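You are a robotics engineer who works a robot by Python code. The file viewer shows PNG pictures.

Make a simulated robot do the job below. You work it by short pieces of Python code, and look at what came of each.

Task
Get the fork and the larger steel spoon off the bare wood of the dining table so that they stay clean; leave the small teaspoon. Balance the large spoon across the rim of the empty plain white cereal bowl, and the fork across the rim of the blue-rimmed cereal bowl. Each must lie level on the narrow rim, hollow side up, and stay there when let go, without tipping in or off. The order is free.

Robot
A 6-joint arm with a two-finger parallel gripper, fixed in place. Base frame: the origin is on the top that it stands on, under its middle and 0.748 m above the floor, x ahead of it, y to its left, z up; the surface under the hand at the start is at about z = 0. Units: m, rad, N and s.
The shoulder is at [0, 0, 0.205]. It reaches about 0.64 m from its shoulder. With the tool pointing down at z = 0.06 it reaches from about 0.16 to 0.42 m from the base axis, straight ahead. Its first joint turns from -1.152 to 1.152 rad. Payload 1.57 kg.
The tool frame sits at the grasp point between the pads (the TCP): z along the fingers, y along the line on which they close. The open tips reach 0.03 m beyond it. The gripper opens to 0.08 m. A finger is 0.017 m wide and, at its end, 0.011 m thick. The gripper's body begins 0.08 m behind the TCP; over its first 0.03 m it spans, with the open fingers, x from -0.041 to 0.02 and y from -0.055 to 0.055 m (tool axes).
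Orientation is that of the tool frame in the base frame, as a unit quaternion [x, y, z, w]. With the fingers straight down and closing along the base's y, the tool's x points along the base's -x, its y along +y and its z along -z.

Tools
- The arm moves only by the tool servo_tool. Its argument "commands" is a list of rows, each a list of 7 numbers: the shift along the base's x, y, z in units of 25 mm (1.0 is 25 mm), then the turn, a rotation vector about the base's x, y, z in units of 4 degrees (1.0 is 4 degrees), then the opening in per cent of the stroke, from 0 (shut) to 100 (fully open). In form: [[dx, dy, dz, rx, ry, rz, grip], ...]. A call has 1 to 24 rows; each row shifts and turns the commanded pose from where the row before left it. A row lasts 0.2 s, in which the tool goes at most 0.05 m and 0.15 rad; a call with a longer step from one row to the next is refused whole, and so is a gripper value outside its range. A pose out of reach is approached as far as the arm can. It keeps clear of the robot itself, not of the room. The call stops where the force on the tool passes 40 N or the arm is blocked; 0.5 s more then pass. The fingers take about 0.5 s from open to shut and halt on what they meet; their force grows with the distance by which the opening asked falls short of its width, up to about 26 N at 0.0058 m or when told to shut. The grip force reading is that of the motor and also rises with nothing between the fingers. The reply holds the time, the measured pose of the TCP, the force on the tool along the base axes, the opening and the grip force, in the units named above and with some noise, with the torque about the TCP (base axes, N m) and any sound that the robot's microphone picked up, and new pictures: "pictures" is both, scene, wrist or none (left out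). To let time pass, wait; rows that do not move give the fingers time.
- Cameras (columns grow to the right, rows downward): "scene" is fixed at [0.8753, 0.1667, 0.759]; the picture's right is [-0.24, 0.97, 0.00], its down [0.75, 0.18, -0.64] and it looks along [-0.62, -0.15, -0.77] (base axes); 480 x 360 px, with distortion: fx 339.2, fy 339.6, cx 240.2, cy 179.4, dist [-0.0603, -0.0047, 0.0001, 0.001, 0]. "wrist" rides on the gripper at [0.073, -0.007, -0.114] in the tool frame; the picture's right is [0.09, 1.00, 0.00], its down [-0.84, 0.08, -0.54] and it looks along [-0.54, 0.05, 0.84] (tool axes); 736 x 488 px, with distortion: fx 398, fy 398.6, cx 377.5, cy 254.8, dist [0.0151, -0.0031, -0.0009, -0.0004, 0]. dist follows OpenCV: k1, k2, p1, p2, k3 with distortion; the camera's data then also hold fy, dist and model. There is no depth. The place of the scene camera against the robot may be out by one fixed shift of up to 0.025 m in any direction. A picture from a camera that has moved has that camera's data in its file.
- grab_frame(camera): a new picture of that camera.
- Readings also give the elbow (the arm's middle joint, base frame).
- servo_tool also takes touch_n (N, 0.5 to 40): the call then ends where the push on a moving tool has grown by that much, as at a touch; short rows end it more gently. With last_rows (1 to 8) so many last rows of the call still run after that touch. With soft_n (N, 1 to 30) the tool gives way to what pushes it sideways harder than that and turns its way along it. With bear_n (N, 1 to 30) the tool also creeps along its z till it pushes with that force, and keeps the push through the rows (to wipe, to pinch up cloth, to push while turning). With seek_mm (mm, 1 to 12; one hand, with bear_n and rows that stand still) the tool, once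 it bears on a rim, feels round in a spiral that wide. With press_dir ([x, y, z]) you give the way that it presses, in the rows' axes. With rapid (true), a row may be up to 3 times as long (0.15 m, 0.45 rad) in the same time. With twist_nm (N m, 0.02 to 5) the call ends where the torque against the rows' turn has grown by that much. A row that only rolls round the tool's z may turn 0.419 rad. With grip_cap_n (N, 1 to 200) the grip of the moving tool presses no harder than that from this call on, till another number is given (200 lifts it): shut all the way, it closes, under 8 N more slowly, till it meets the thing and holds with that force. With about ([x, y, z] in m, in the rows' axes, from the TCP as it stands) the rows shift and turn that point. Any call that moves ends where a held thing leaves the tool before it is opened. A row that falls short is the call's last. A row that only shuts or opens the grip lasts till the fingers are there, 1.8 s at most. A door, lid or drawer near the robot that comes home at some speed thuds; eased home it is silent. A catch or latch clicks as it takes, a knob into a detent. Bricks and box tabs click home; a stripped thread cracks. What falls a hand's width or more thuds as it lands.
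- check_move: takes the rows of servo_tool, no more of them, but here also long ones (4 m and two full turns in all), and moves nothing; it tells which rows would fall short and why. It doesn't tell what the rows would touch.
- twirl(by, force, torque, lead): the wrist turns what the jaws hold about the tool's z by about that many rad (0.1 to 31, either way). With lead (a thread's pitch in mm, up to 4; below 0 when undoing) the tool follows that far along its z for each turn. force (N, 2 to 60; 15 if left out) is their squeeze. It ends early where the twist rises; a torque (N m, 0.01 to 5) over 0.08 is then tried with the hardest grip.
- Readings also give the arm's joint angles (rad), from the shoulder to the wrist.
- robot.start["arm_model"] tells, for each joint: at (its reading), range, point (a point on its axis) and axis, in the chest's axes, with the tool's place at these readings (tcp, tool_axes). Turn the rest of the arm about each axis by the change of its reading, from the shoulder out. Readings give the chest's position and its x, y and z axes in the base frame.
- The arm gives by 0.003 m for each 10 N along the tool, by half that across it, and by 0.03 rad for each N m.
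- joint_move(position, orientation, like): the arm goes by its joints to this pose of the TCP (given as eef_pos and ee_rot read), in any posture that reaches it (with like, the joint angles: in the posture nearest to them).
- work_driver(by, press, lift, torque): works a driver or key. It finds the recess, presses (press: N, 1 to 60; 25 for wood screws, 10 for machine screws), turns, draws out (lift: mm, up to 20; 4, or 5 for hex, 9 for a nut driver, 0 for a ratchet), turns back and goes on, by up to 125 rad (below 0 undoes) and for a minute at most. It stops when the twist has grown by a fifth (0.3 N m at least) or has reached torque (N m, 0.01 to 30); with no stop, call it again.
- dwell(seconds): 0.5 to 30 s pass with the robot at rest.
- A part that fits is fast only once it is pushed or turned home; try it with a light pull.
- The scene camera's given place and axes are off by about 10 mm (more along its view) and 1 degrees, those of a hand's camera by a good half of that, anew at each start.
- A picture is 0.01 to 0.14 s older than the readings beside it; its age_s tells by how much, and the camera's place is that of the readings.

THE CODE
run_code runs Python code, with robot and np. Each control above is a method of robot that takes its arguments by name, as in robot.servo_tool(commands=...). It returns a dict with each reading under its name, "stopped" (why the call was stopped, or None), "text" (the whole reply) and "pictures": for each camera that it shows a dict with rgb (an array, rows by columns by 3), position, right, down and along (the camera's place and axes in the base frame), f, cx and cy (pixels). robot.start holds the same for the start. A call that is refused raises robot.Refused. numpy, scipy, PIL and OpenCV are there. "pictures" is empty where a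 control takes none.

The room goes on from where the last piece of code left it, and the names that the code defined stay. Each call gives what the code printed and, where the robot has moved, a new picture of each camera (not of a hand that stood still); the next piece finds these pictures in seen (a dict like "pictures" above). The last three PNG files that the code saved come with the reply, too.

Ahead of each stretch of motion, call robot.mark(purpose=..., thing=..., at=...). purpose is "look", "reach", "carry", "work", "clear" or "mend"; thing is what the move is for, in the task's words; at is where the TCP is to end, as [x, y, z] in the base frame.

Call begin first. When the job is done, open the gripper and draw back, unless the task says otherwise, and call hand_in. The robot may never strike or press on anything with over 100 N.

Request:
begin()

```text
The code runs in /workdir/runs/start0.
time_s: 0.0
eef_pos: [0.2946, -0.0971, 0.2101]
ee_rot: [0.0, 1.0, -0.001, 0.0]
contact_force: [0.2, -0.1, 0.1]
torque: [0.0, -0.02, -0.01]
opening: 0.0799
grip_force: 0.1
joint angles: [0.19, 0.419, 0.0, 1.171, 0.0, 1.552, -0.19]
elbow: [0.1109, -0.0215, 0.4031]
chest position: [0.0007, -0.0006, 0.2052]
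chest axes: [[1.0, 0.0, 0.0], [0.0, 1.0, 0.0], [0.0, 0.0, 1.0]]
at 0 s; pictures: scene, wrist
```

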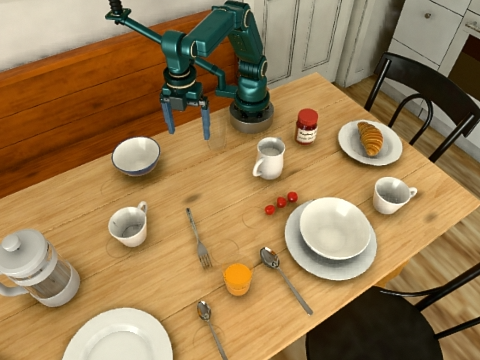

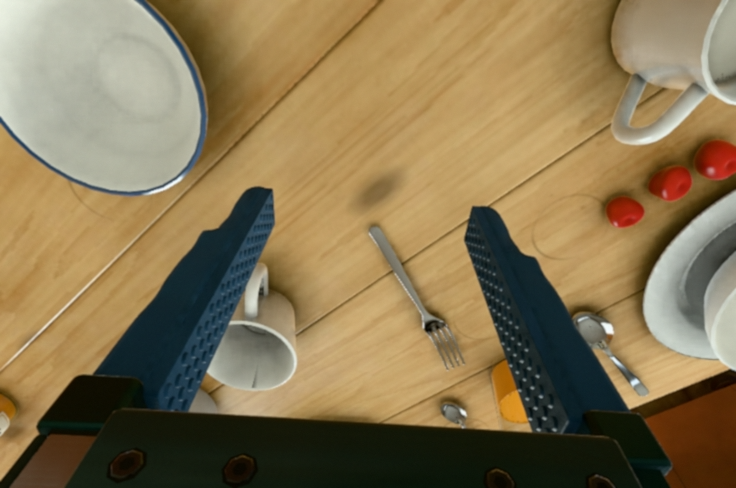

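```python
import cv2, json
from PIL import Image
s=robot.start
for k,v in s.items():
    if k!='pictures': print(k, v)
for c,p in s['pictures'].items():
    print(c,{k:v for k,v in p.items() if k!='rgb'})
def up(rgb,name,box=None,k=3):
    im=Image.fromarray(rgb)
    if box: im=im.crop(box)
    im=im.resize((int(im.width*k),int(im.height*k)),Image.BICUBIC); im.save(name)
up(s['pictures']['scene']['rgb'],'s0.png',k=3)
up(s['pictures']['wrist']['rgb'],'w0.png',k=2)
```

```text
stopped None
text time_s: 0.0
eef_pos: [0.2946, -0.0971, 0.2101]
ee_rot: [0.0, 1.0, -0.001, 0.0]
contact_force: [0.2, -0.1, 0.1]
torque: [0.0, -0.02, -0.01]
opening: 0.0799
grip_force: 0.1
joint angles: [0.19, 0.419, 0.0, 1.171, 0.0, 1.552, -0.19]
elbow: [0.1109, -0.0215, 0.4031]
chest position: [0.0007, -0.0006, 0.2052]
chest axes: [[1.0, 0.0, 0.0], [0.0, 1.0, 0.0], [0.0, 0.0, 1.0]]
time_s 0.0
eef_pos [0.2946, -0.0971, 0.2101]
ee_rot [0.0, 1.0, -0.001, 0.0]
contact_force [0.2, -0.1, 0.1]
torque [0.0, -0.02, -0.01]
opening 0.0799
grip_force 0.1
joint angles [0.19, 0.419, 0.0, 1.171, 0.0, 1.552, -0.19]
elbow [0.1109, -0.0215, 0.4031]
chest position [0.0007, -0.0006, 0.2052]
chest axes [[1.0, 0.0, 0.0], [0.0, 1.0, 0.0], [0.0, 0.0, 1.0]]
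arm_model {'at': [0.19059, 0.41888, 0.0, 1.17077, 0.00017, 1.55125, -0.19007], 'range': [[-1.11701, 1.11701], [-1.46608, 2.05949], [0.0, 0.0], [0.03491, 2.56563], [-2.86234, 2.86234], [-2.00713, 2.00713], [-3.00197, 3.00197]], 'point': [[0.0, 0.0, -0.105], [0.0, 0.0, 0.0], [0.0272, -0.0052, 0.0622], [0.1116, -0.0215, 0.1977], [0.1727, -0.0333, 0.22], [0.2941, -0.0979, 0.2175], [0.2941, -0.0979, 0.1585]], 'axis': [[0.0, 0.0, -1.0], [0.1894, 0.9819, 0.0], [0.0, 0.0, 0.0], [0.1894, 0.9819, 0.0], [0.9817, -0.1893, -0.0188], [0.1894, 0.9819, 0.0001], [0.0008, -0.0001, -1.0]], 'slides': [False, False, False, False, False, False, False], 'tcp': [0.2942, -0.0979, 0.0035], 'tool_axes': [[-1.0, 0.0004, -0.0008], [0.0004, 1.0, -0.0001], [0.0008, -0.0001, -1.0]]}
scene {'position': array([0.8753, 0.1667, 0.759 ]), 'right': array([-0.2369,  0.9715,  0.    ]), 'down': array([ 0.7465,  0.1821, -0.6399]), 'along': array([-0.6217, -0.1516, -0.7684]), 'f': 339.2, 'cx': 240.2, 'cy': 179.4, 'fy': 339.6, 'dist': array([-0.0603, -0.0047,  0.0001,  0.001 ,  0.    ]), 'model': 'radial', 'age_s': 0.054}
wrist {'position': array([ 0.2226, -0.1053,  0.322 ]), 'right': array([-9.220e-02,  9.958e-01,  9.000e-04]), 'down': array([0.8366, 0.077 , 0.5424]), 'along': array([ 0.54  ,  0.0507, -0.8402]), 'f': 398.0, 'cx': 377.5, 'cy': 254.8, 'fy': 398.6, 'dist': array([ 0.0151, -0.0031, -0.0009, -0.0004,  0.    ]), 'model': 'radial', 'age_s': 0.035}
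at 0 s; pictures: s0.png, w0.png
```

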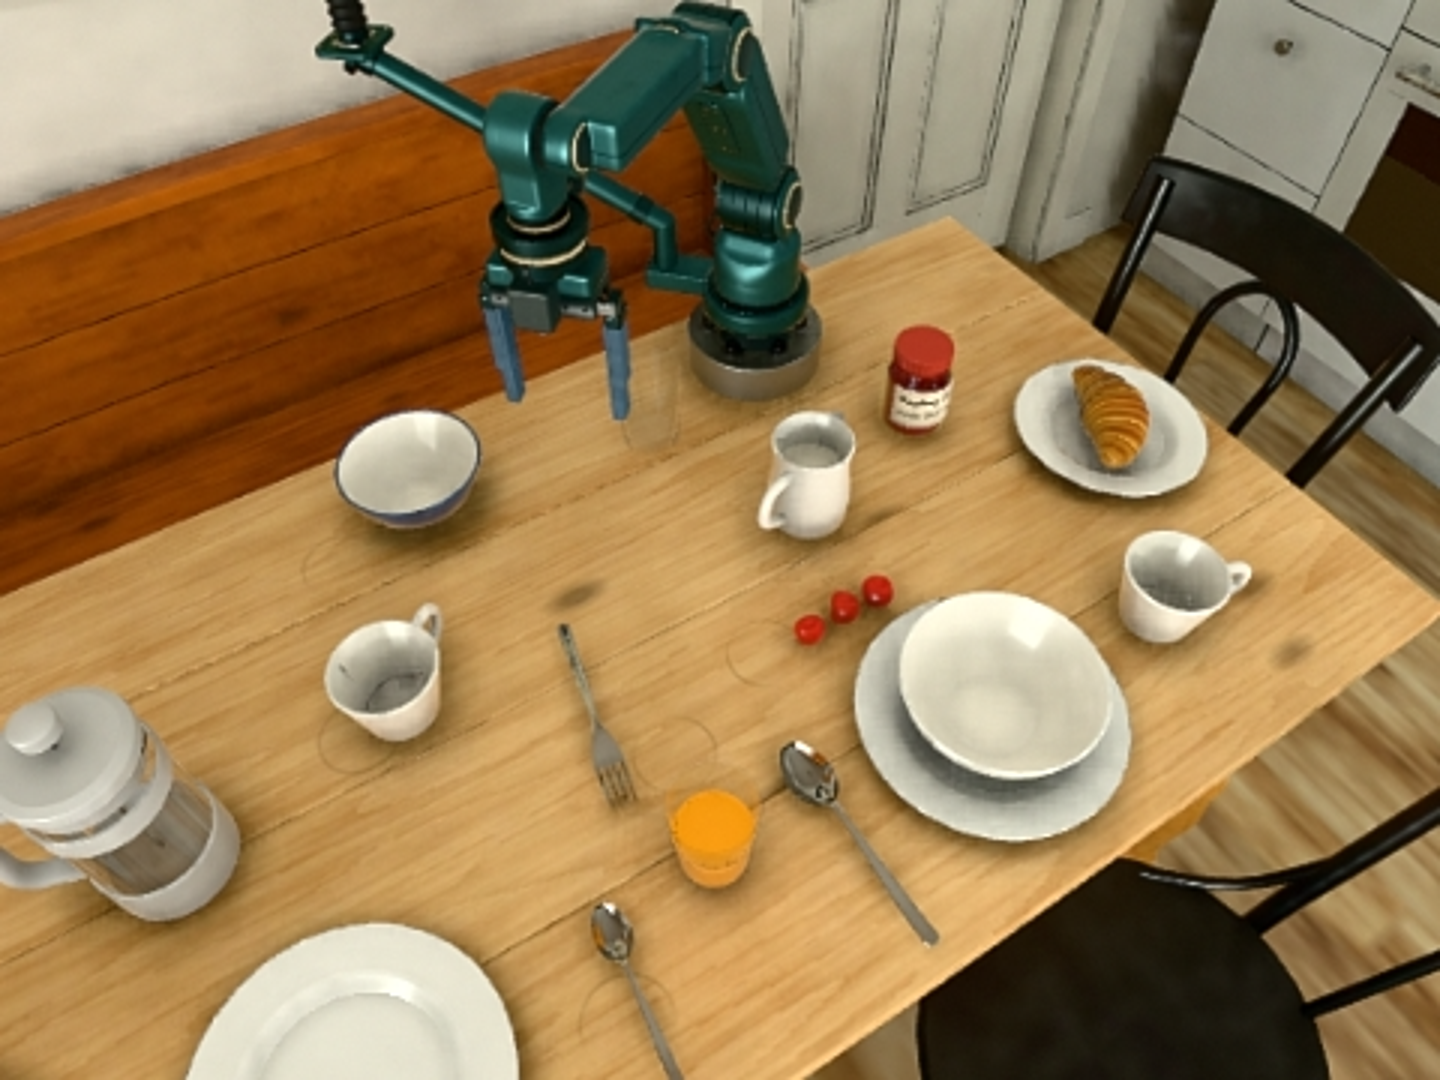

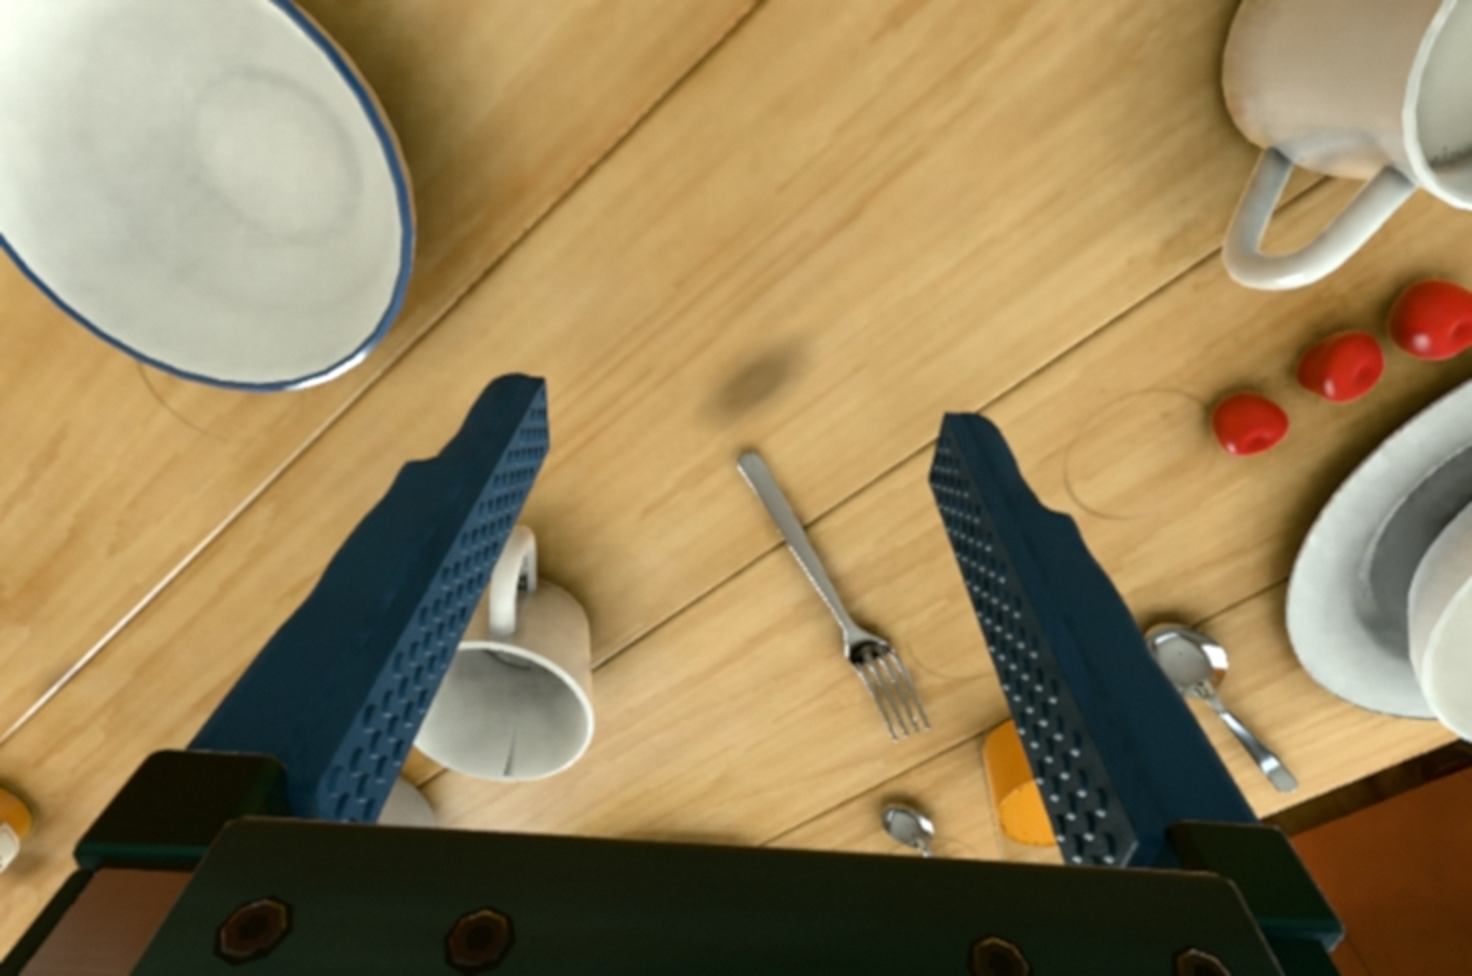

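```python
from scipy.spatial.transform import Rotation as Rot
from scipy.optimize import least_squares
np.set_printoptions(precision=4,suppress=True,linewidth=150)
def Kof(c): return np.array([[c['f'],0,c['cx']],[0,c.get('fy',c['f']),c['cy']],[0,0,1.]])
def Rof(c): return np.array([c['right'],c['down'],c['along']],float)
def ray(c,uv):
    p=cv2.undistortPoints(np.array(uv,float).reshape(-1,1,2),Kof(c),np.array(c['dist'],float)).reshape(-1,2)
    d=np.c_[p,np.ones(len(p))]@Rof(c)
    return d/np.linalg.norm(d,axis=1,keepdims=True)
def onz(c,uv,z=0):
    d=ray(c,uv); o=np.array(c['position'])
    t=(z-o[2])/d[:,2]
    return o+d*t[:,None]
def proj(c,P):
    P=np.array(P,float).reshape(-1,3)
    q=(P-np.array(c['position']))@Rof(c).T
    uv,_=cv2.projectPoints(q,np.zeros(3),np.zeros(3),Kof(c),np.array(c['dist'],float))
    return uv.reshape(-1,2)
def tri(obs):
    A=np.zeros((3,3));b=np.zeros(3);L=[]
    for c,uv in obs:
        d=ray(c,uv)[0];o=np.array(c['position']);M=np.eye(3)-np.outer(d,d);A+=M;b+=M@o;L.append((M,o))
    p=np.linalg.solve(A,b)
    return p,[round(float(np.linalg.norm(M@(p-o))),4) for M,o in L]
S0=s['pictures']['scene'];W0=s['pictures']['wrist']
def u3(x,y,k): return ((x+.5)/k-.5,(y+.5)/k-.5)
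pairs={'fork end':((563,625),(747,455)),'fork tip':((624,803),(912,735)),'spoon end':((932,943),(1287,788)),'spoon tip':((790,743),(1157,627)),'tom1':((810,629),(1250,423)),'tom2':((844,606),(1341,366)),'tom3':((878,590),(1432,320)),'stain':((575,595),(757,382)),'tsp tip':((604,903),(892,805))}
for k,(a,b) in pairs.items():
    a=u3(*a,3);b=u3(*b,2)
    print(k,onz(S0,a)[0],onz(W0,b)[0],tri([(S0,a),(W0,b)]))
def avg(cam,n=8):
    fr=[robot.grab_frame(camera=cam) for i in range(n)]
    ps=[f['pictures'][cam] for f in fr]
    c=dict(ps[-1]); c['rgb']=np.mean([p['rgb'].astype(float) for p in ps],0).round().astype(np.uint8)
    for k in ('position','right','down','along'): c[k]=np.mean([p[k] for p in ps],0)
    return c
S0=avg('scene');W0=avg('wrist')
print(W0['position'])
up(S0['rgb'],'a.png',(240,170,400,330),7)
up(S0['rgb'],'b.png',(90,110,250,290),6)
up(W0['rgb'],'c.png',(340,210,500,390),6)
```

```text
fork end [ 0.3938 -0.0991  0.    ] [ 0.3999 -0.0926  0.    ] (array([ 0.3973, -0.0948,  0.0062]), [0.0022, 0.0022])
fork tip [0.5468 0.006  0.    ] [0.5777 0.0203 0.    ] (array([0.5554, 0.0113, 0.0206]), [0.001, 0.001])
spoon end [0.6    0.2589 0.    ] [0.6027 0.2597 0.    ] (array([0.6008, 0.2584, 0.0015]), [0.0004, 0.0004])
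spoon tip [0.4623 0.1247 0.    ] [0.4835 0.133  0.    ] (array([0.4712, 0.124 , 0.0145]), [0.0017, 0.0017])
tom1 [0.3449 0.1197 0.    ] [0.3632 0.1305 0.    ] (array([0.3562, 0.1201, 0.0154]), [0.0008, 0.0008])
tom2 [0.3122 0.1454 0.    ] [0.3336 0.1575 0.    ] (array([0.3268, 0.1447, 0.0177]), [0.0017, 0.0017])
tom3 [0.2865 0.1733 0.    ] [0.3109 0.1847 0.    ] (array([0.3043, 0.171 , 0.0191]), [0.0032, 0.0032])
stain [ 0.359  -0.0995  0.    ] [ 0.3634 -0.0913  0.    ] (array([ 0.3621, -0.0945,  0.0057]), [0.0031, 0.0031])
tsp tip [0.6283 0.0152 0.    ] [0.6421 0.0204 0.    ] (array([0.631 , 0.017 , 0.0085]), [0.0001, 0.0001])
[ 0.2226 -0.1053  0.322 ]
at 0 s; pictures: a.png, b.png, c.png
```

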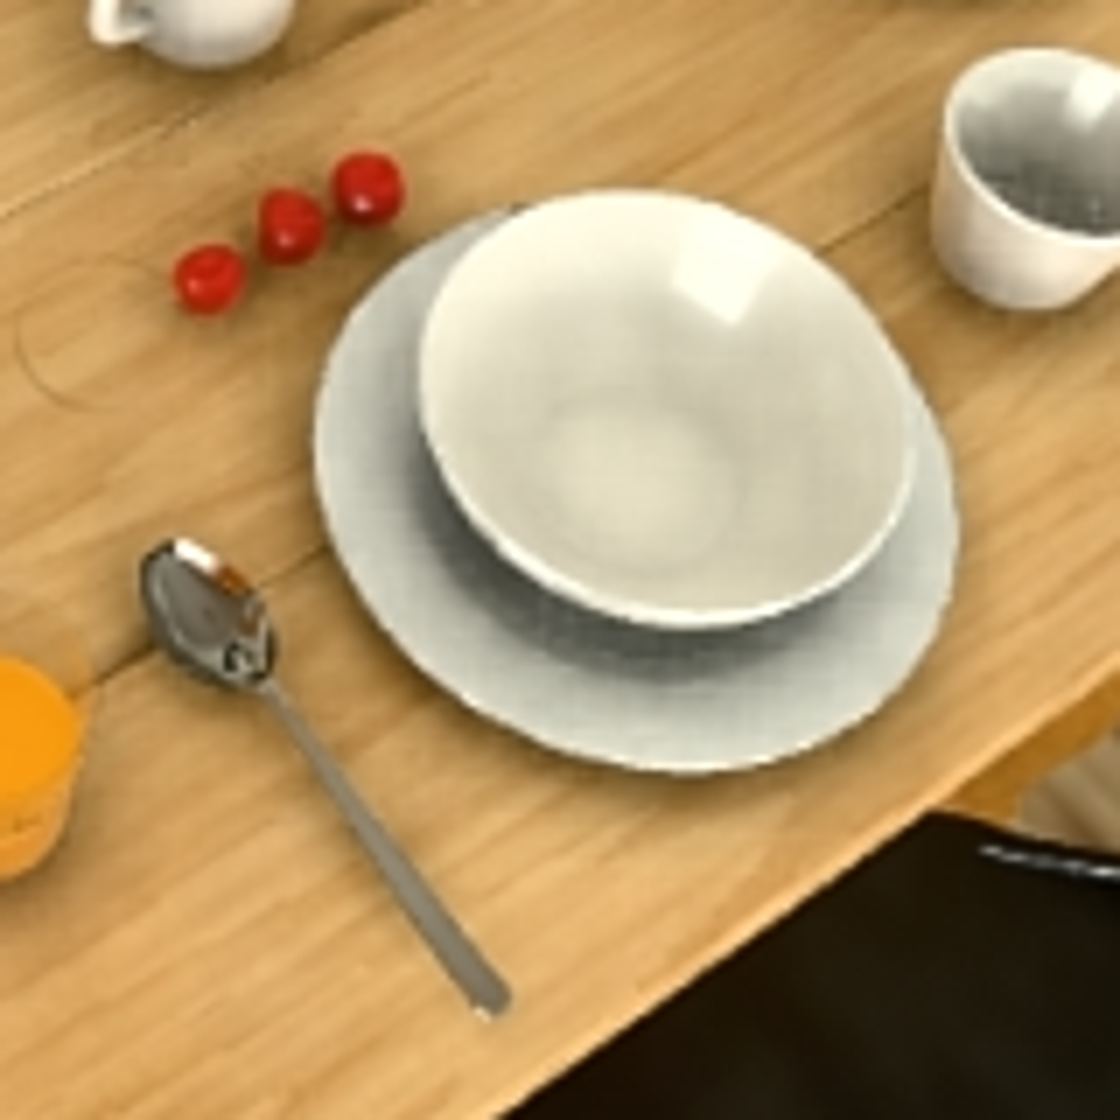

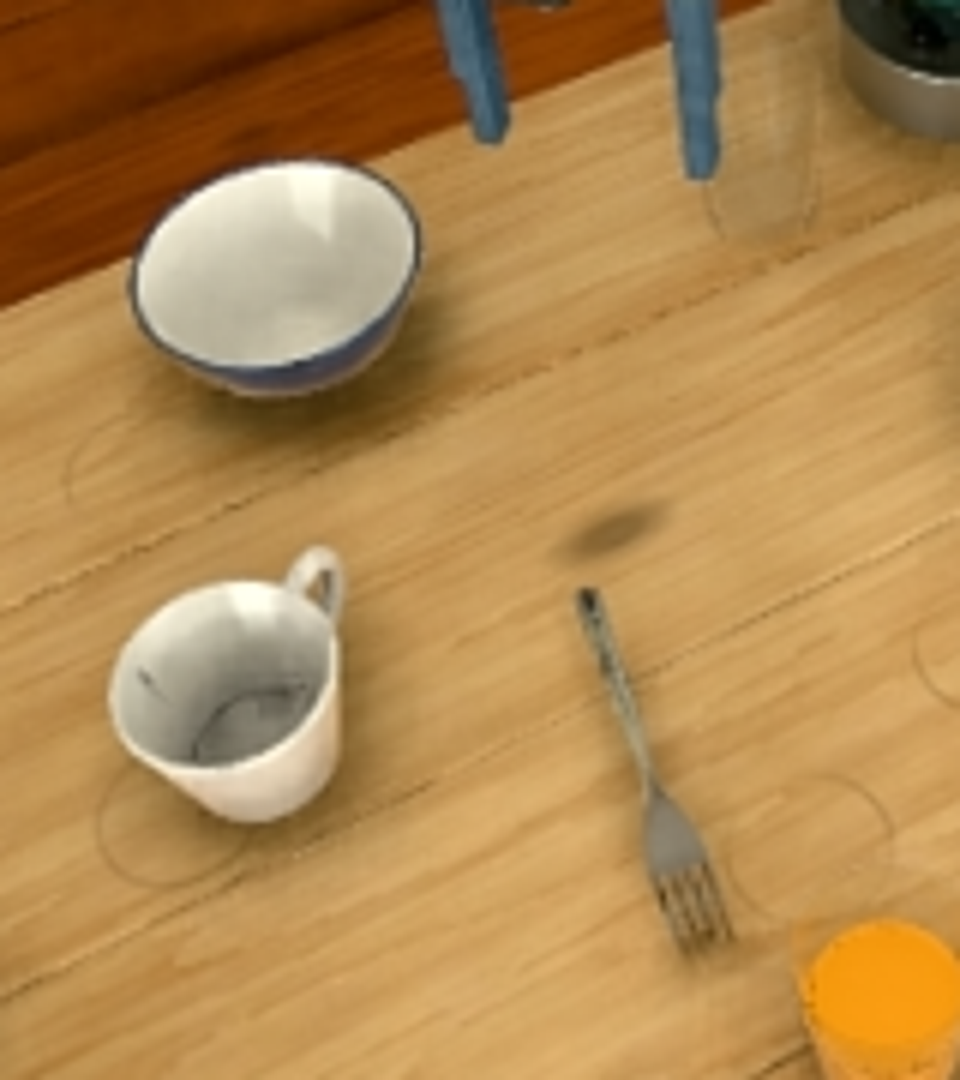

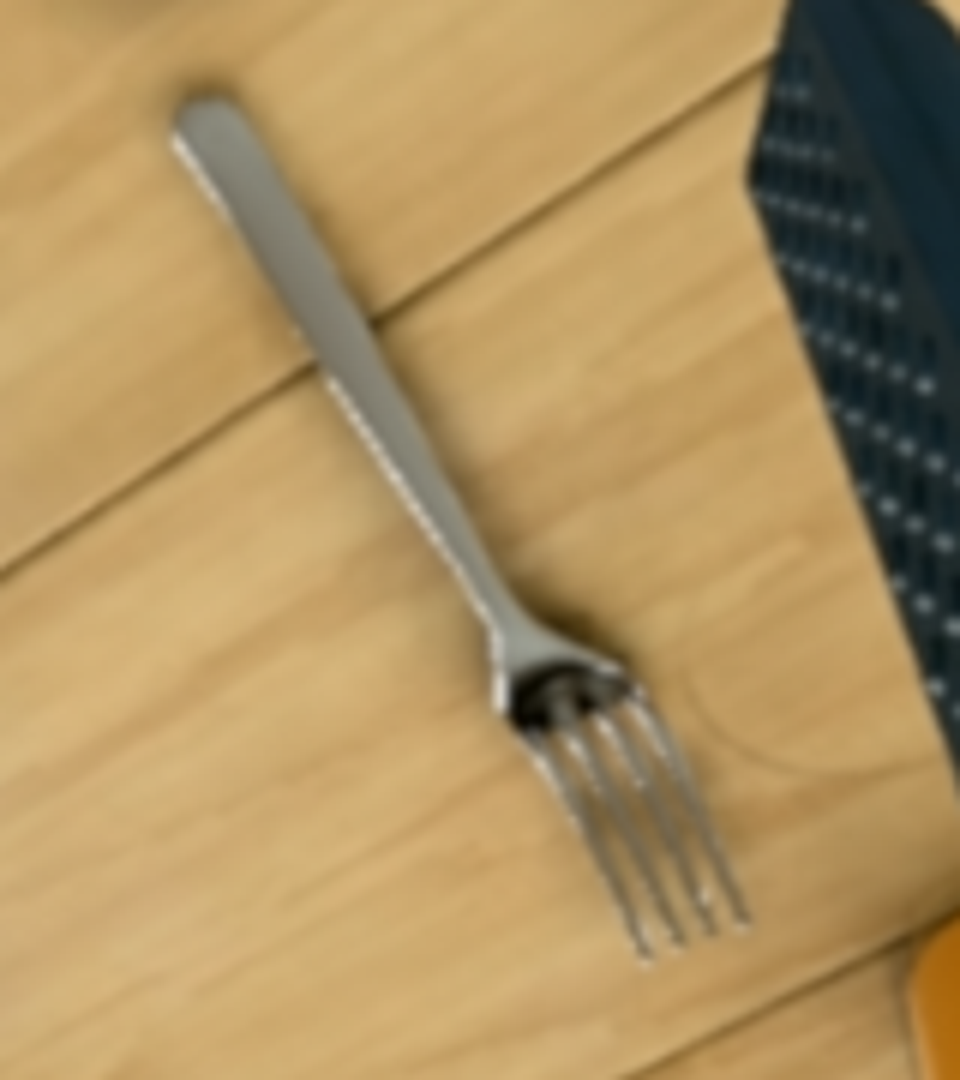

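```python
up(W0['rgb'],'a.png',(0,0,240,220),5)
up(W0['rgb'],'b.png',(540,160,736,420),5)
up(S0['rgb'],'c.png',(140,0,330,190),6)
```

```text
at 0 s; pictures: a.png, b.png, c.png
```

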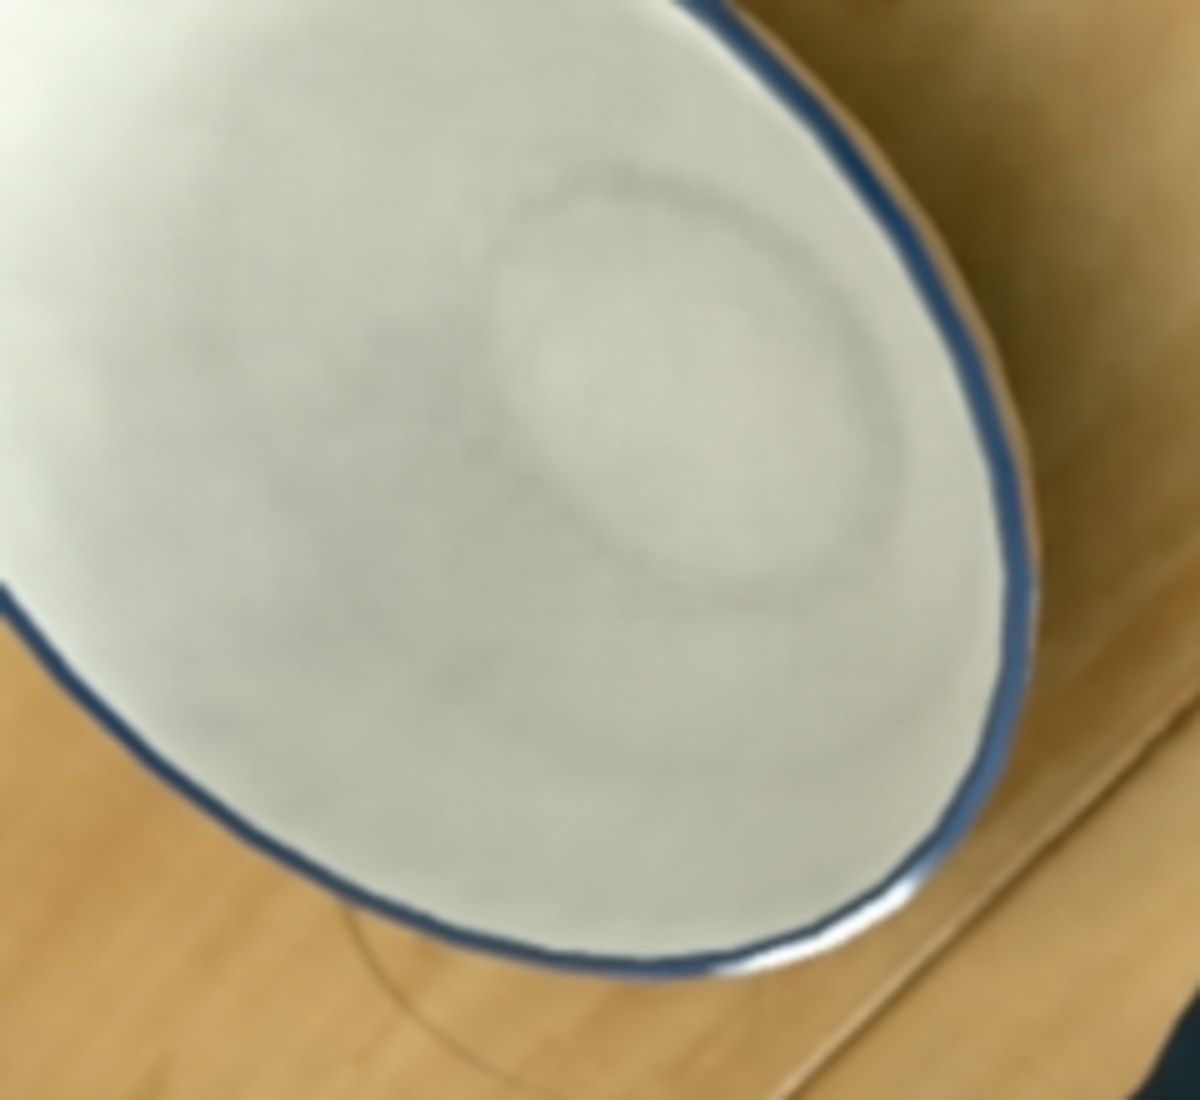

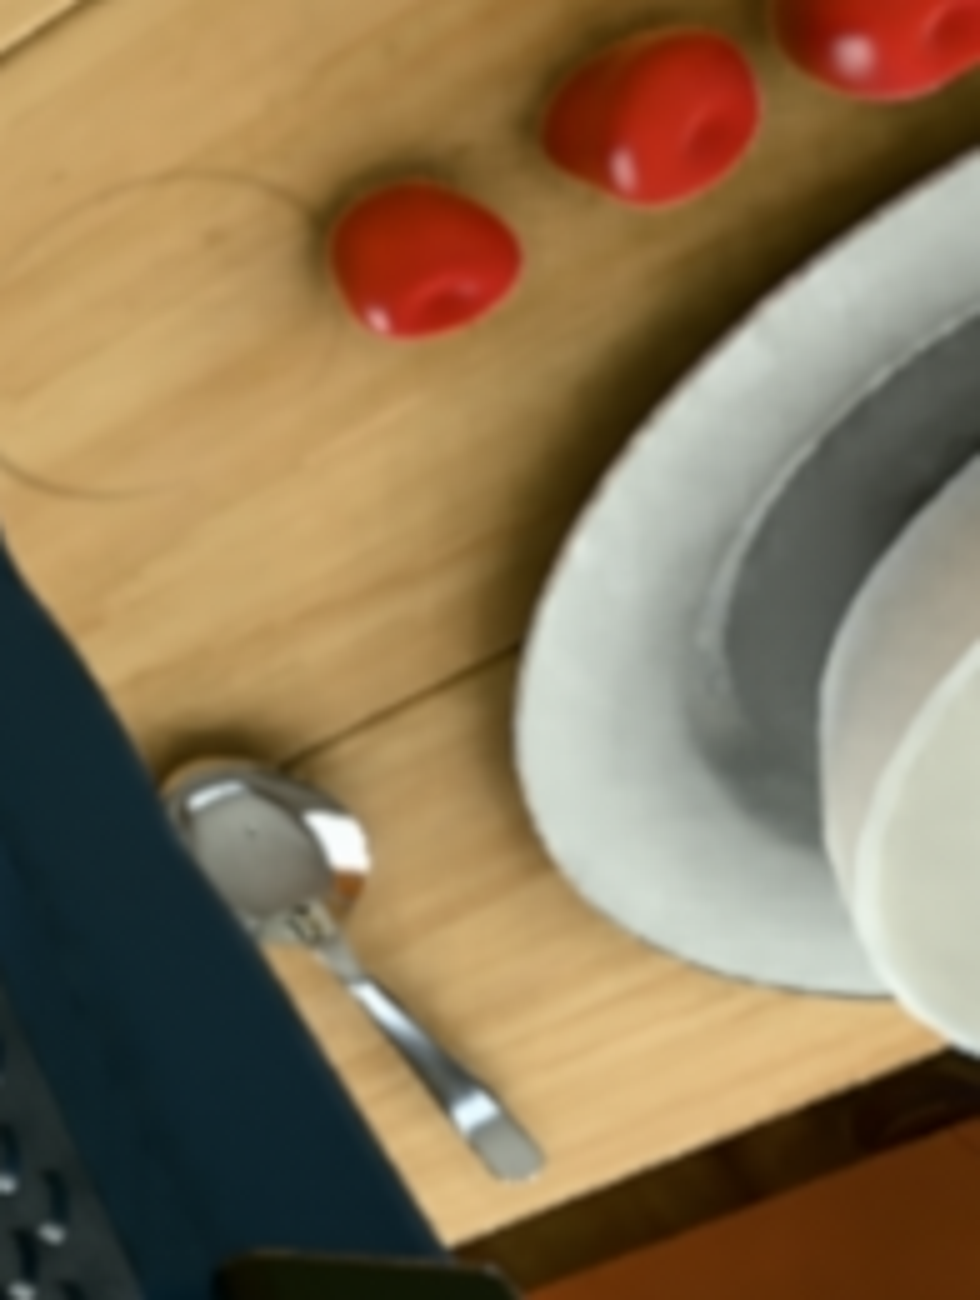

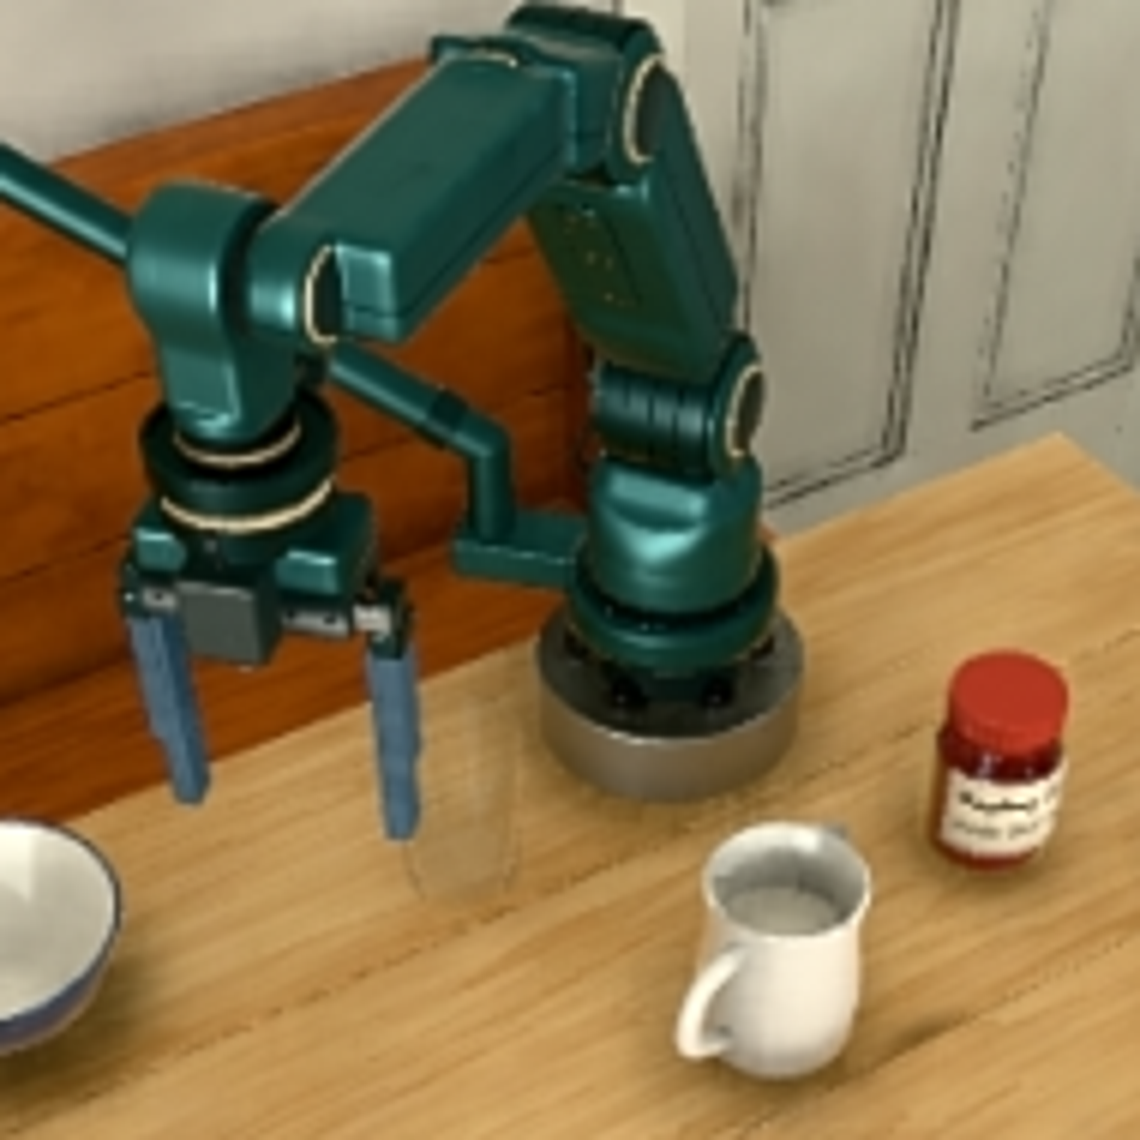

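```python
def cr(pts,box,k): return np.array([(box[0]+(x+.5)/k-.5,box[1]+(y+.5)/k-.5) for x,y in pts])
blueW=cr([(697,0),(822,122),(905,238),(965,352),(1003,470),(1019,580),(1014,680),(988,768),(945,840),(820,933),(735,961),(650,968),(555,962),(455,938),(355,897),(255,838),(160,768),(70,682),(3,600)],(0,0),5)
blueS=cr([(132,280),(143,240),(175,203),(230,172),(295,160),(355,167),(400,197),(419,240),(410,283),(375,325),(320,357),(255,370),(195,362),(150,330)],(90,110),6)
whiteS=cr([(420,370),(435,305),(480,243),(545,203),(620,189),(700,198),(780,232),(850,290),(900,365),(917,440),(900,520),(850,578),(780,616),(700,630),(620,620),(540,583),(470,520),(432,447)],(240,170),7)
whiteW=cr([(978,643),(920,710),(878,780),(856,860),(858,930),(885,988),(930,1035),(978,1060)],(540,160),5)
def fitc(obs,x0):
    def r(x):
        return np.concatenate([np.linalg.norm(onz(c,uv,x[2])[:,:2]-x[:2],axis=1)-x[3] for c,uv in obs])
    o=least_squares(r,x0); return o.x,np.std(o.fun)
print(fitc([(S0,blueS),(W0,blueW)],[.25,-.25,.06,.07]))
print(fitc([(S0,whiteS),(W0,whiteW)],[.4,.3,.07,.08]))
for z in (.05,.06,.07,.08):
    for nm,c,uv in (('bS',S0,blueS),('bW',W0,blueW),('wS',S0,whiteS)):
        P=onz(c,uv,z)[:,:2]
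        o=least_squares(lambda x:np.linalg.norm(P-x[:2],axis=1)-x[2],[*P.mean(0),.07]);print(z,nm,o.x,np.std(o.fun).round(5))
print('glass',onz(S0,[u3(650,432,3)]),'jug',onz(S0,[u3(810,510,3)]),onz(S0,[u3(812,440,3)],.1),'juice',onz(S0,[u3(714,860,3)]),onz(S0,[u3(712,815,3)],.08),'mug',onz(S0,[u3(400,712,3)]),onz(S0,[u3(382,667,3)],.08),'mug2',onz(S0,[u3(1158,610,3)]),onz(S0,[u3(1178,570,3)],.08))
am=s['arm_model'];AT=np.array(am['at']);PT=np.array(am['point']);AX=np.array(am['axis']);RG=np.array(am['range'])
CH=np.array([0,0,0.205])
def fk(q,full=False):
    R=np.eye(3);t=np.zeros(3);pts=[]
    for i in range(7):
        pts.append(R@PT[i]+t+CH)
        if i==2: continue
        a=AX[i]/np.linalg.norm(AX[i]);Ri=Rot.from_rotvec(a*(q[i]-AT[i])).as_matrix()
        t=t+R@(PT[i]-Ri@PT[i]);R=R@Ri
    p=R@np.array(am['tcp'])+t+CH;Rt=R@np.array(am['tool_axes']).T
    return (p,Rt,np.array(pts)) if full else (p,Rt)
def ik(p,R,q0):
    idx=[0,1,3,4,5,6]
    def r(x):
        q=np.zeros(7);q[idx]=x;pp,RR=fk(q)
        return np.r_[pp-p,0.2*Rot.from_matrix(RR@R.T).as_rotvec()]
    o=least_squares(r,np.clip(np.array(q0)[idx],RG[idx,0]+1e-3,RG[idx,1]-1e-3),bounds=(RG[idx,0],RG[idx,1]))
    q=np.zeros(7);q[idx]=o.x;return q,np.linalg.norm(o.fun)
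RD=np.diag([-1.,1,-1])
def Rtool(yaw,tilt,side=0):
    return (Rot.from_euler('z',yaw,degrees=True)*Rot.from_euler('x',side,degrees=True)*Rot.from_euler('y',-tilt,degrees=True)).as_matrix()@RD
for nm,p,yaw in (('fork',[.465,-.047,.025],34),('spoon',[.52,.175,.02],46)):
    for t in range(10,65,5):
        q,e=ik(np.array(p),Rtool(yaw,t),AT);print(nm,t,q,round(e,4))
```

```text
(array([ 0.2848, -0.2823,  0.0606,  0.0699]), np.float64(0.004295497514641617))
(array([0.4032, 0.2838, 0.0668, 0.0864]), np.float64(0.0014483328645985953))
0.05 bS [ 0.2761 -0.2953  0.0707] 0.0009
0.05 bW [ 0.2924 -0.2818  0.0688] 0.00018
0.05 wS [0.3914 0.287  0.0883] 0.00167
0.06 bS [ 0.2845 -0.2888  0.0697] 0.00088
0.06 bW [ 0.2898 -0.2753  0.0662] 0.00017
0.06 wS [0.3983 0.2853 0.087 ] 0.00164
0.07 bS [ 0.293  -0.2823  0.0687] 0.00087
0.07 bW [ 0.2873 -0.2689  0.0637] 0.00017
0.07 wS [0.4051 0.2836 0.0858] 0.00162
0.08 bS [ 0.3014 -0.2757  0.0678] 0.00086
0.08 bW [ 0.2847 -0.2624  0.0612] 0.00016
0.08 wS [0.4119 0.2819 0.0845] 0.0016
glass [[ 0.1351 -0.0923  0.    ]] jug [[0.2037 0.0934 0.    ]] [[0.2075 0.0892 0.1   ]] juice [[0.5756 0.0875 0.    ]] [[0.5752 0.0865 0.08  ]] mug [[ 0.5135 -0.2053  0.    ]] [[ 0.5176 -0.1976  0.08  ]] mug2 [[ 0.2483  0.4301 -0.    ]] [[0.2666 0.4206 0.08  ]]
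fork 10 [ 0.059   1.3995  0.      0.2019  0.1028  1.3613 -0.6622] 0.0112
fork 15 [ 0.0894  1.4059  0.      0.1883  0.1676  1.3375 -0.7036] 0.0023
fork 20 [ 0.1196  1.224   0.      0.591   0.2577  1.0723 -0.8076] 0.0
fork 25 [ 0.1513  1.1425  0.      0.7837  0.3687  0.9189 -0.926 ] 0.0
fork 30 [ 0.1861  1.0966  0.      0.9064  0.504   0.8153 -1.0693] 0.0
fork 35 [ 0.2247  1.0716  0.      0.9921  0.6631  0.7481 -1.2383] 0.0
fork 40 [ 0.267   1.0625  0.      1.0541  0.8397  0.7138 -1.4277] 0.0
fork 45 [ 0.3121  1.0668  0.      1.1004  1.0225  0.7101 -1.6261] 0.0
fork 50 [ 0.3578  1.0833  0.      1.1356  1.1982  0.7337 -1.8195] 0.0
fork 55 [ 0.4015  1.111   0.      1.161   1.3554  0.78   -1.9955] 0.0
fork 60 [ 0.4412  1.1488  0.      1.1757  1.4882  0.8436 -2.1461] 0.0
spoon 10 [-0.3918  1.4399  0.      0.2144  0.0423  1.1026 -0.4124] 0.0639
spoon 15 [-0.3745  1.4481  0.      0.2041  0.0893  1.0657 -0.4412] 0.0534
spoon 20 [-0.3561  1.4582  0.      0.1927  0.1414  1.0288 -0.476 ] 0.0432
spoon 25 [-0.3365  1.4705  0.      0.18    0.1995  0.9919 -0.5178] 0.0333
spoon 30 [-0.3153  1.4853  0.      0.1659  0.2653  0.9553 -0.5679] 0.0238
spoon 35 [-0.2924  1.5031  0.      0.1502  0.3404  0.9194 -0.628 ] 0.0149
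spoon 40 [-0.2675  1.5243  0.      0.1329  0.4269  0.8845 -0.7001] 0.0066
spoon 45 [-0.2393  1.4797  0.      0.2612  0.5652  0.783  -0.8425] 0.0
spoon 50 [-0.2079  1.3883  0.      0.4989  0.8044  0.6386 -1.1053] 0.0
spoon 55 [-0.1718  1.3673  0.      0.5984  1.0536  0.5896 -1.3673] 0.0
spoon 60 [-0.1331  1.3731  0.      0.6568  1.3034  0.5913 -1.6289] 0.0
at 0 s; pictures: none, as the robot has not moved
```

```python
def pose(r): return np.array(r['eef_pos'],float),Rot.from_quat(r['ee_rot']).as_matrix()
p0,R0=pose(s)
print('cam in tool',R0.T@(W0['position']-p0),Rof(W0)@R0)
def draw(c,P,name,box=None,k=3,lines=False,col=(255,0,0)):
    im=Image.fromarray(c['rgb'])
    if box is None: box=(0,0,im.width,im.height)
    im=im.crop(box);im=np.array(im.resize((int(im.width*k),int(im.height*k)),Image.BICUBIC))
    for u,v in proj(c,P):
        if abs(u)<5000 and abs(v)<5000: cv2.circle(im,(int(round((u-box[0]+.5)*k-.5)),int(round((v-box[1]+.5)*k-.5))),2,col,-1)
    Image.fromarray(im).save(name)
P=[p0+R0@np.array([x,y,z]) for x in(-.0085,0,.0085) for y in(-.04,.04) for z in(.03,.02,.01,0,-.02,-.04)]
draw(W0,P,'a.png',(170,170,330,370),6)
draw(W0,P,'b.png',(430,180,590,380),6)
draw(S0,P,'c.png',(150,80,230,150),12)
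```

```text
cam in tool [ 0.072  -0.0084 -0.1119] [[ 0.0922  0.9958 -0.0029]
 [-0.8366  0.0759 -0.5426]
 [-0.54    0.0524  0.8401]]
at 0 s; pictures: a.png, b.png, c.png
```

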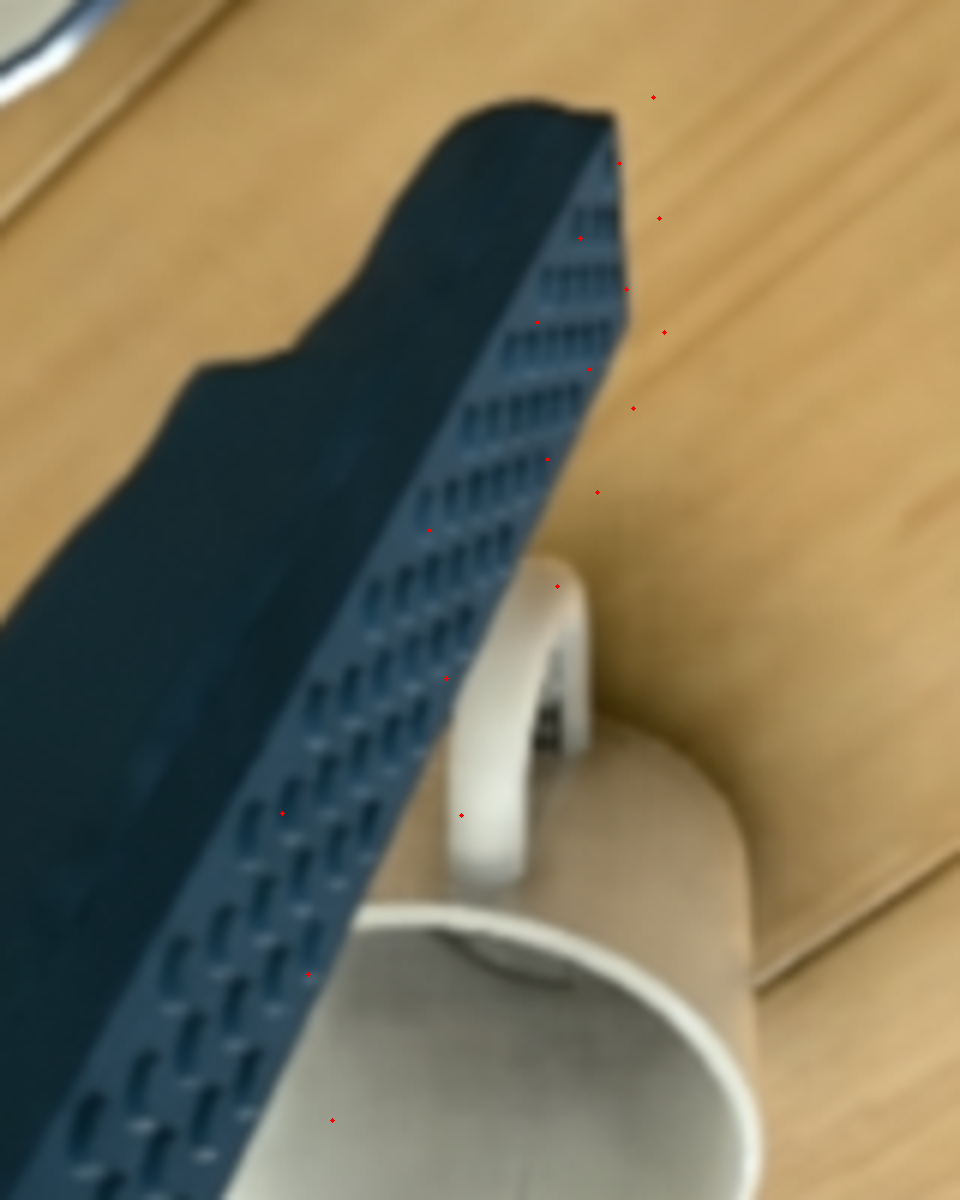

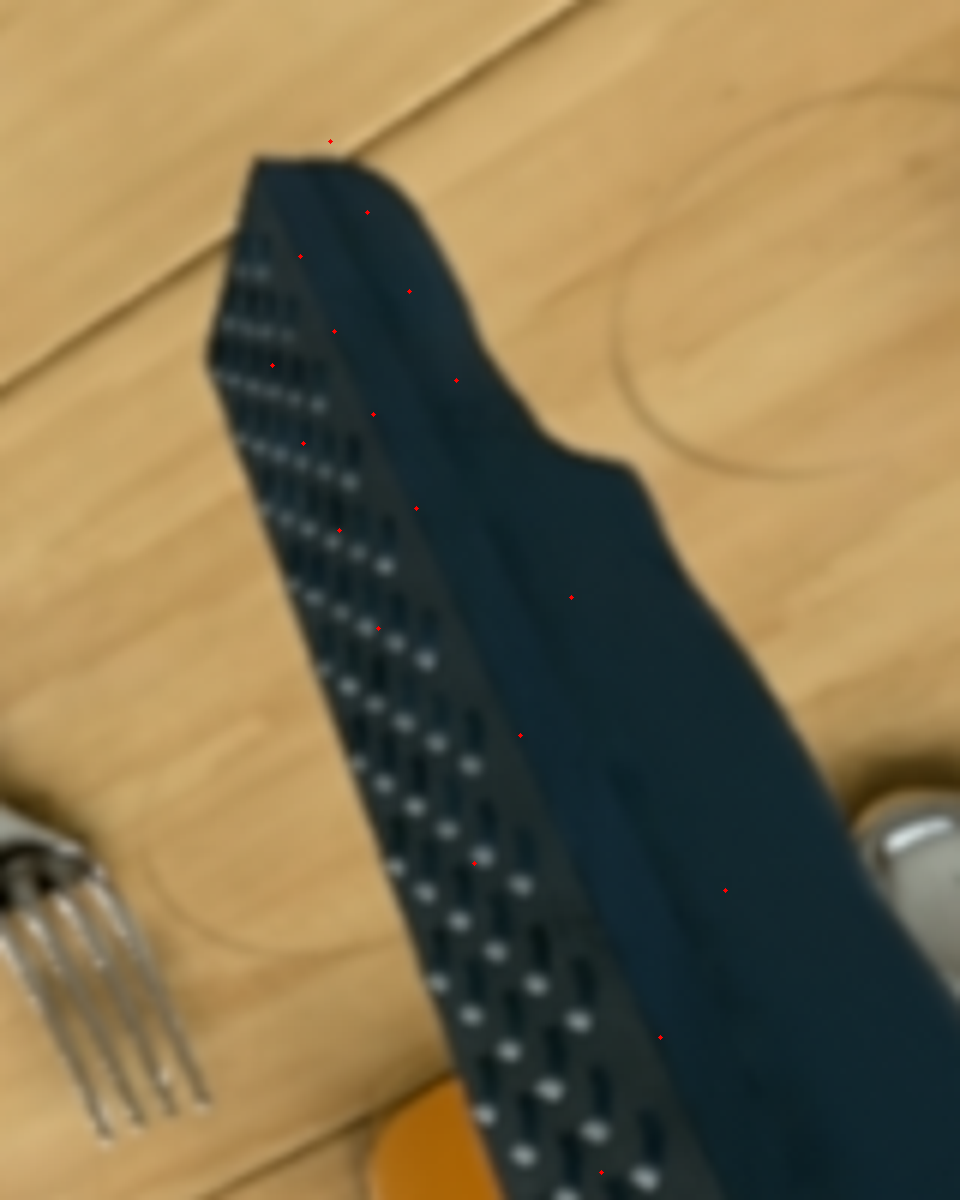

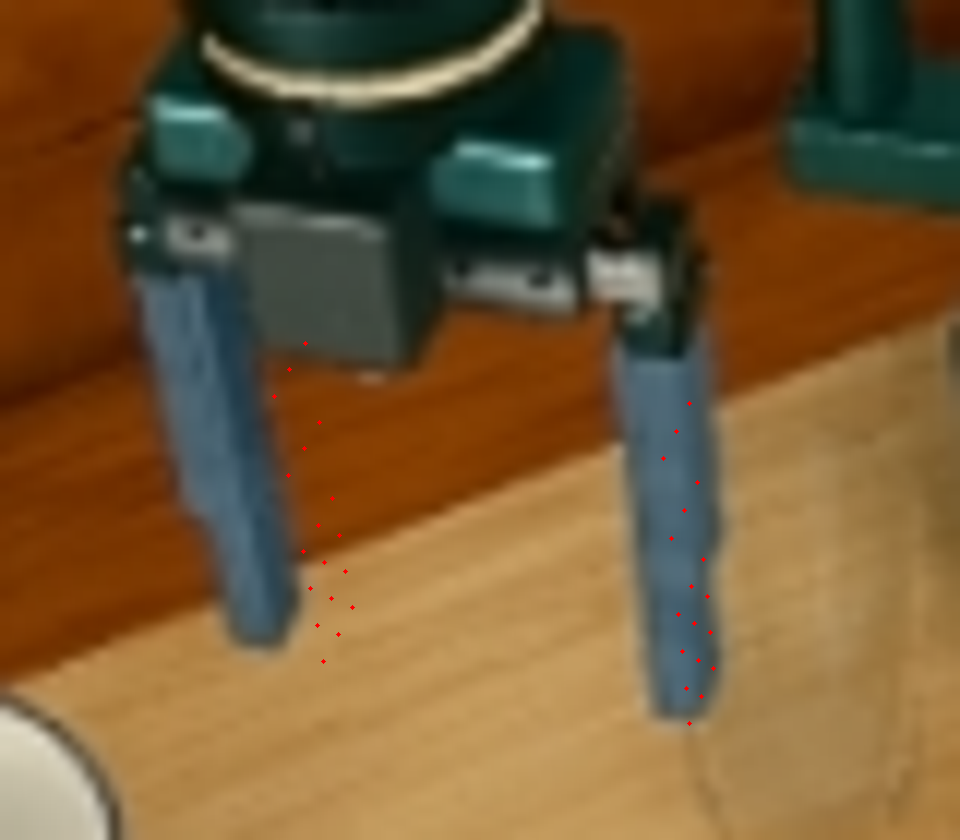

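```python
from scipy.spatial.transform import Slerp
from scipy.interpolate import PchipInterpolator, CubicSpline
last=s; G=100.
def rows_to(way,g=None,n=None,vmax=.03,wmax=.10,start=None,g0=None):
    # way: list of (p,R); one smooth path from the present pose
    p,R=start if start is not None else pose(last)
    Ps=np.array([p]+[w[0] for w in way]);Rs=Rot.from_matrix(np.array([R]+[w[1] for w in way]))
    d=[max(np.linalg.norm(Ps[i+1]-Ps[i])/vmax,(Rs[i+1]*Rs[i].inv()).magnitude()/wmax,1e-3) for i in range(len(way))]
    T=np.r_[0,np.cumsum(d)]
    if n is None: n=int(min(24,max(2,np.ceil(T[-1]*1.4)+1)))
    u=np.linspace(0,1,n+1);v=np.minimum(1,np.minimum((u[1:]+u[:-1])/2,1-(u[1:]+u[:-1])/2)/.28);t=np.r_[0,np.cumsum(v)];t=np.clip(t/t[-1]*T[-1],0,T[-1])
    PP=PchipInterpolator(T,Ps)(t);RR=Slerp(T,Rs)(t)
    g0=G if g0 is None else g0
    gs=np.full(n,g0) if g is None else g0+(g-g0)*np.minimum(1,np.arange(1,n+1)/max(1,n*.7))
    return [[*map(float,(PP[i+1]-PP[i])/.025),*map(float,np.degrees((RR[i+1]*RR[i].inv()).as_rotvec())/4),float(gs[i])] for i in range(n)]
def go(rows,**kw):
    global last,G
    last=robot.servo_tool(commands=rows,**kw);G=rows[-1][6]
    print({k:last[k] for k in('stopped','time_s','eef_pos','ee_rot','contact_force','torque','opening','grip_force','joint angles')})
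    for l in last['text'].split('\n'):
        if 'sound' in l.lower(): print(l)
    return last
Rf=Rtool(33.4,22)
tip=np.array([.472,-.040,.004]);pg=tip-.03*Rf[:,2];pre=pg-.06*Rf[:,2]
rows=rows_to([(pre,Rf)],g=42)
print(len(rows),robot.check_move(commands=rows)['text'])
print(ik(pre,Rf,AT),ik(pg,Rf,AT))
W0['tcp']=(p0,R0);W0['open']=.08
robot.mark(purpose='reach',thing='fork',at=[float(x) for x in pg])
go(rows)
def snap(n=6):
    w=avg('wrist',n);w['tcp']=pose(last);w['open']=last['opening'];return w,avg('scene',n)
W1,S1=snap()
print(pre,W1['tcp'][1].T@(W1['position']-W1['tcp'][0]),Rof(W1)@W1['tcp'][1])
up(W1['rgb'],'a.png',k=2)
```

```text
11 every row is in reach
(array([ 0.1669,  0.9482,  0.    ,  0.851 ,  0.2948,  1.0736, -0.8559]), np.float64(3.391531733384701e-10)) (array([ 0.1291,  1.1455,  0.    ,  0.7306,  0.2973,  0.9895, -0.8414]), np.float64(1.4202959178300449e-08))
{'stopped': None, 'time_s': 2.8, 'eef_pos': [0.4436, -0.0607, 0.0866], 'ee_rot': [-0.281, 0.941, 0.056, 0.181], 'contact_force': [-0.2, -0.4, -1.5], 'torque': [-0.01, 0.02, 0.01], 'opening': 0.0342, 'grip_force': 0.1, 'joint angles': [0.169, 0.949, 0.0, 0.857, 0.297, 1.07, -0.859]}
[ 0.4439 -0.0586  0.0874] [ 0.0724 -0.0065 -0.1127] [[ 0.0936  0.9956  0.0022]
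 [-0.8359  0.0798 -0.5432]
 [-0.5409  0.0489  0.8396]]
at 3 s; pictures: scene, wrist, a.png
```

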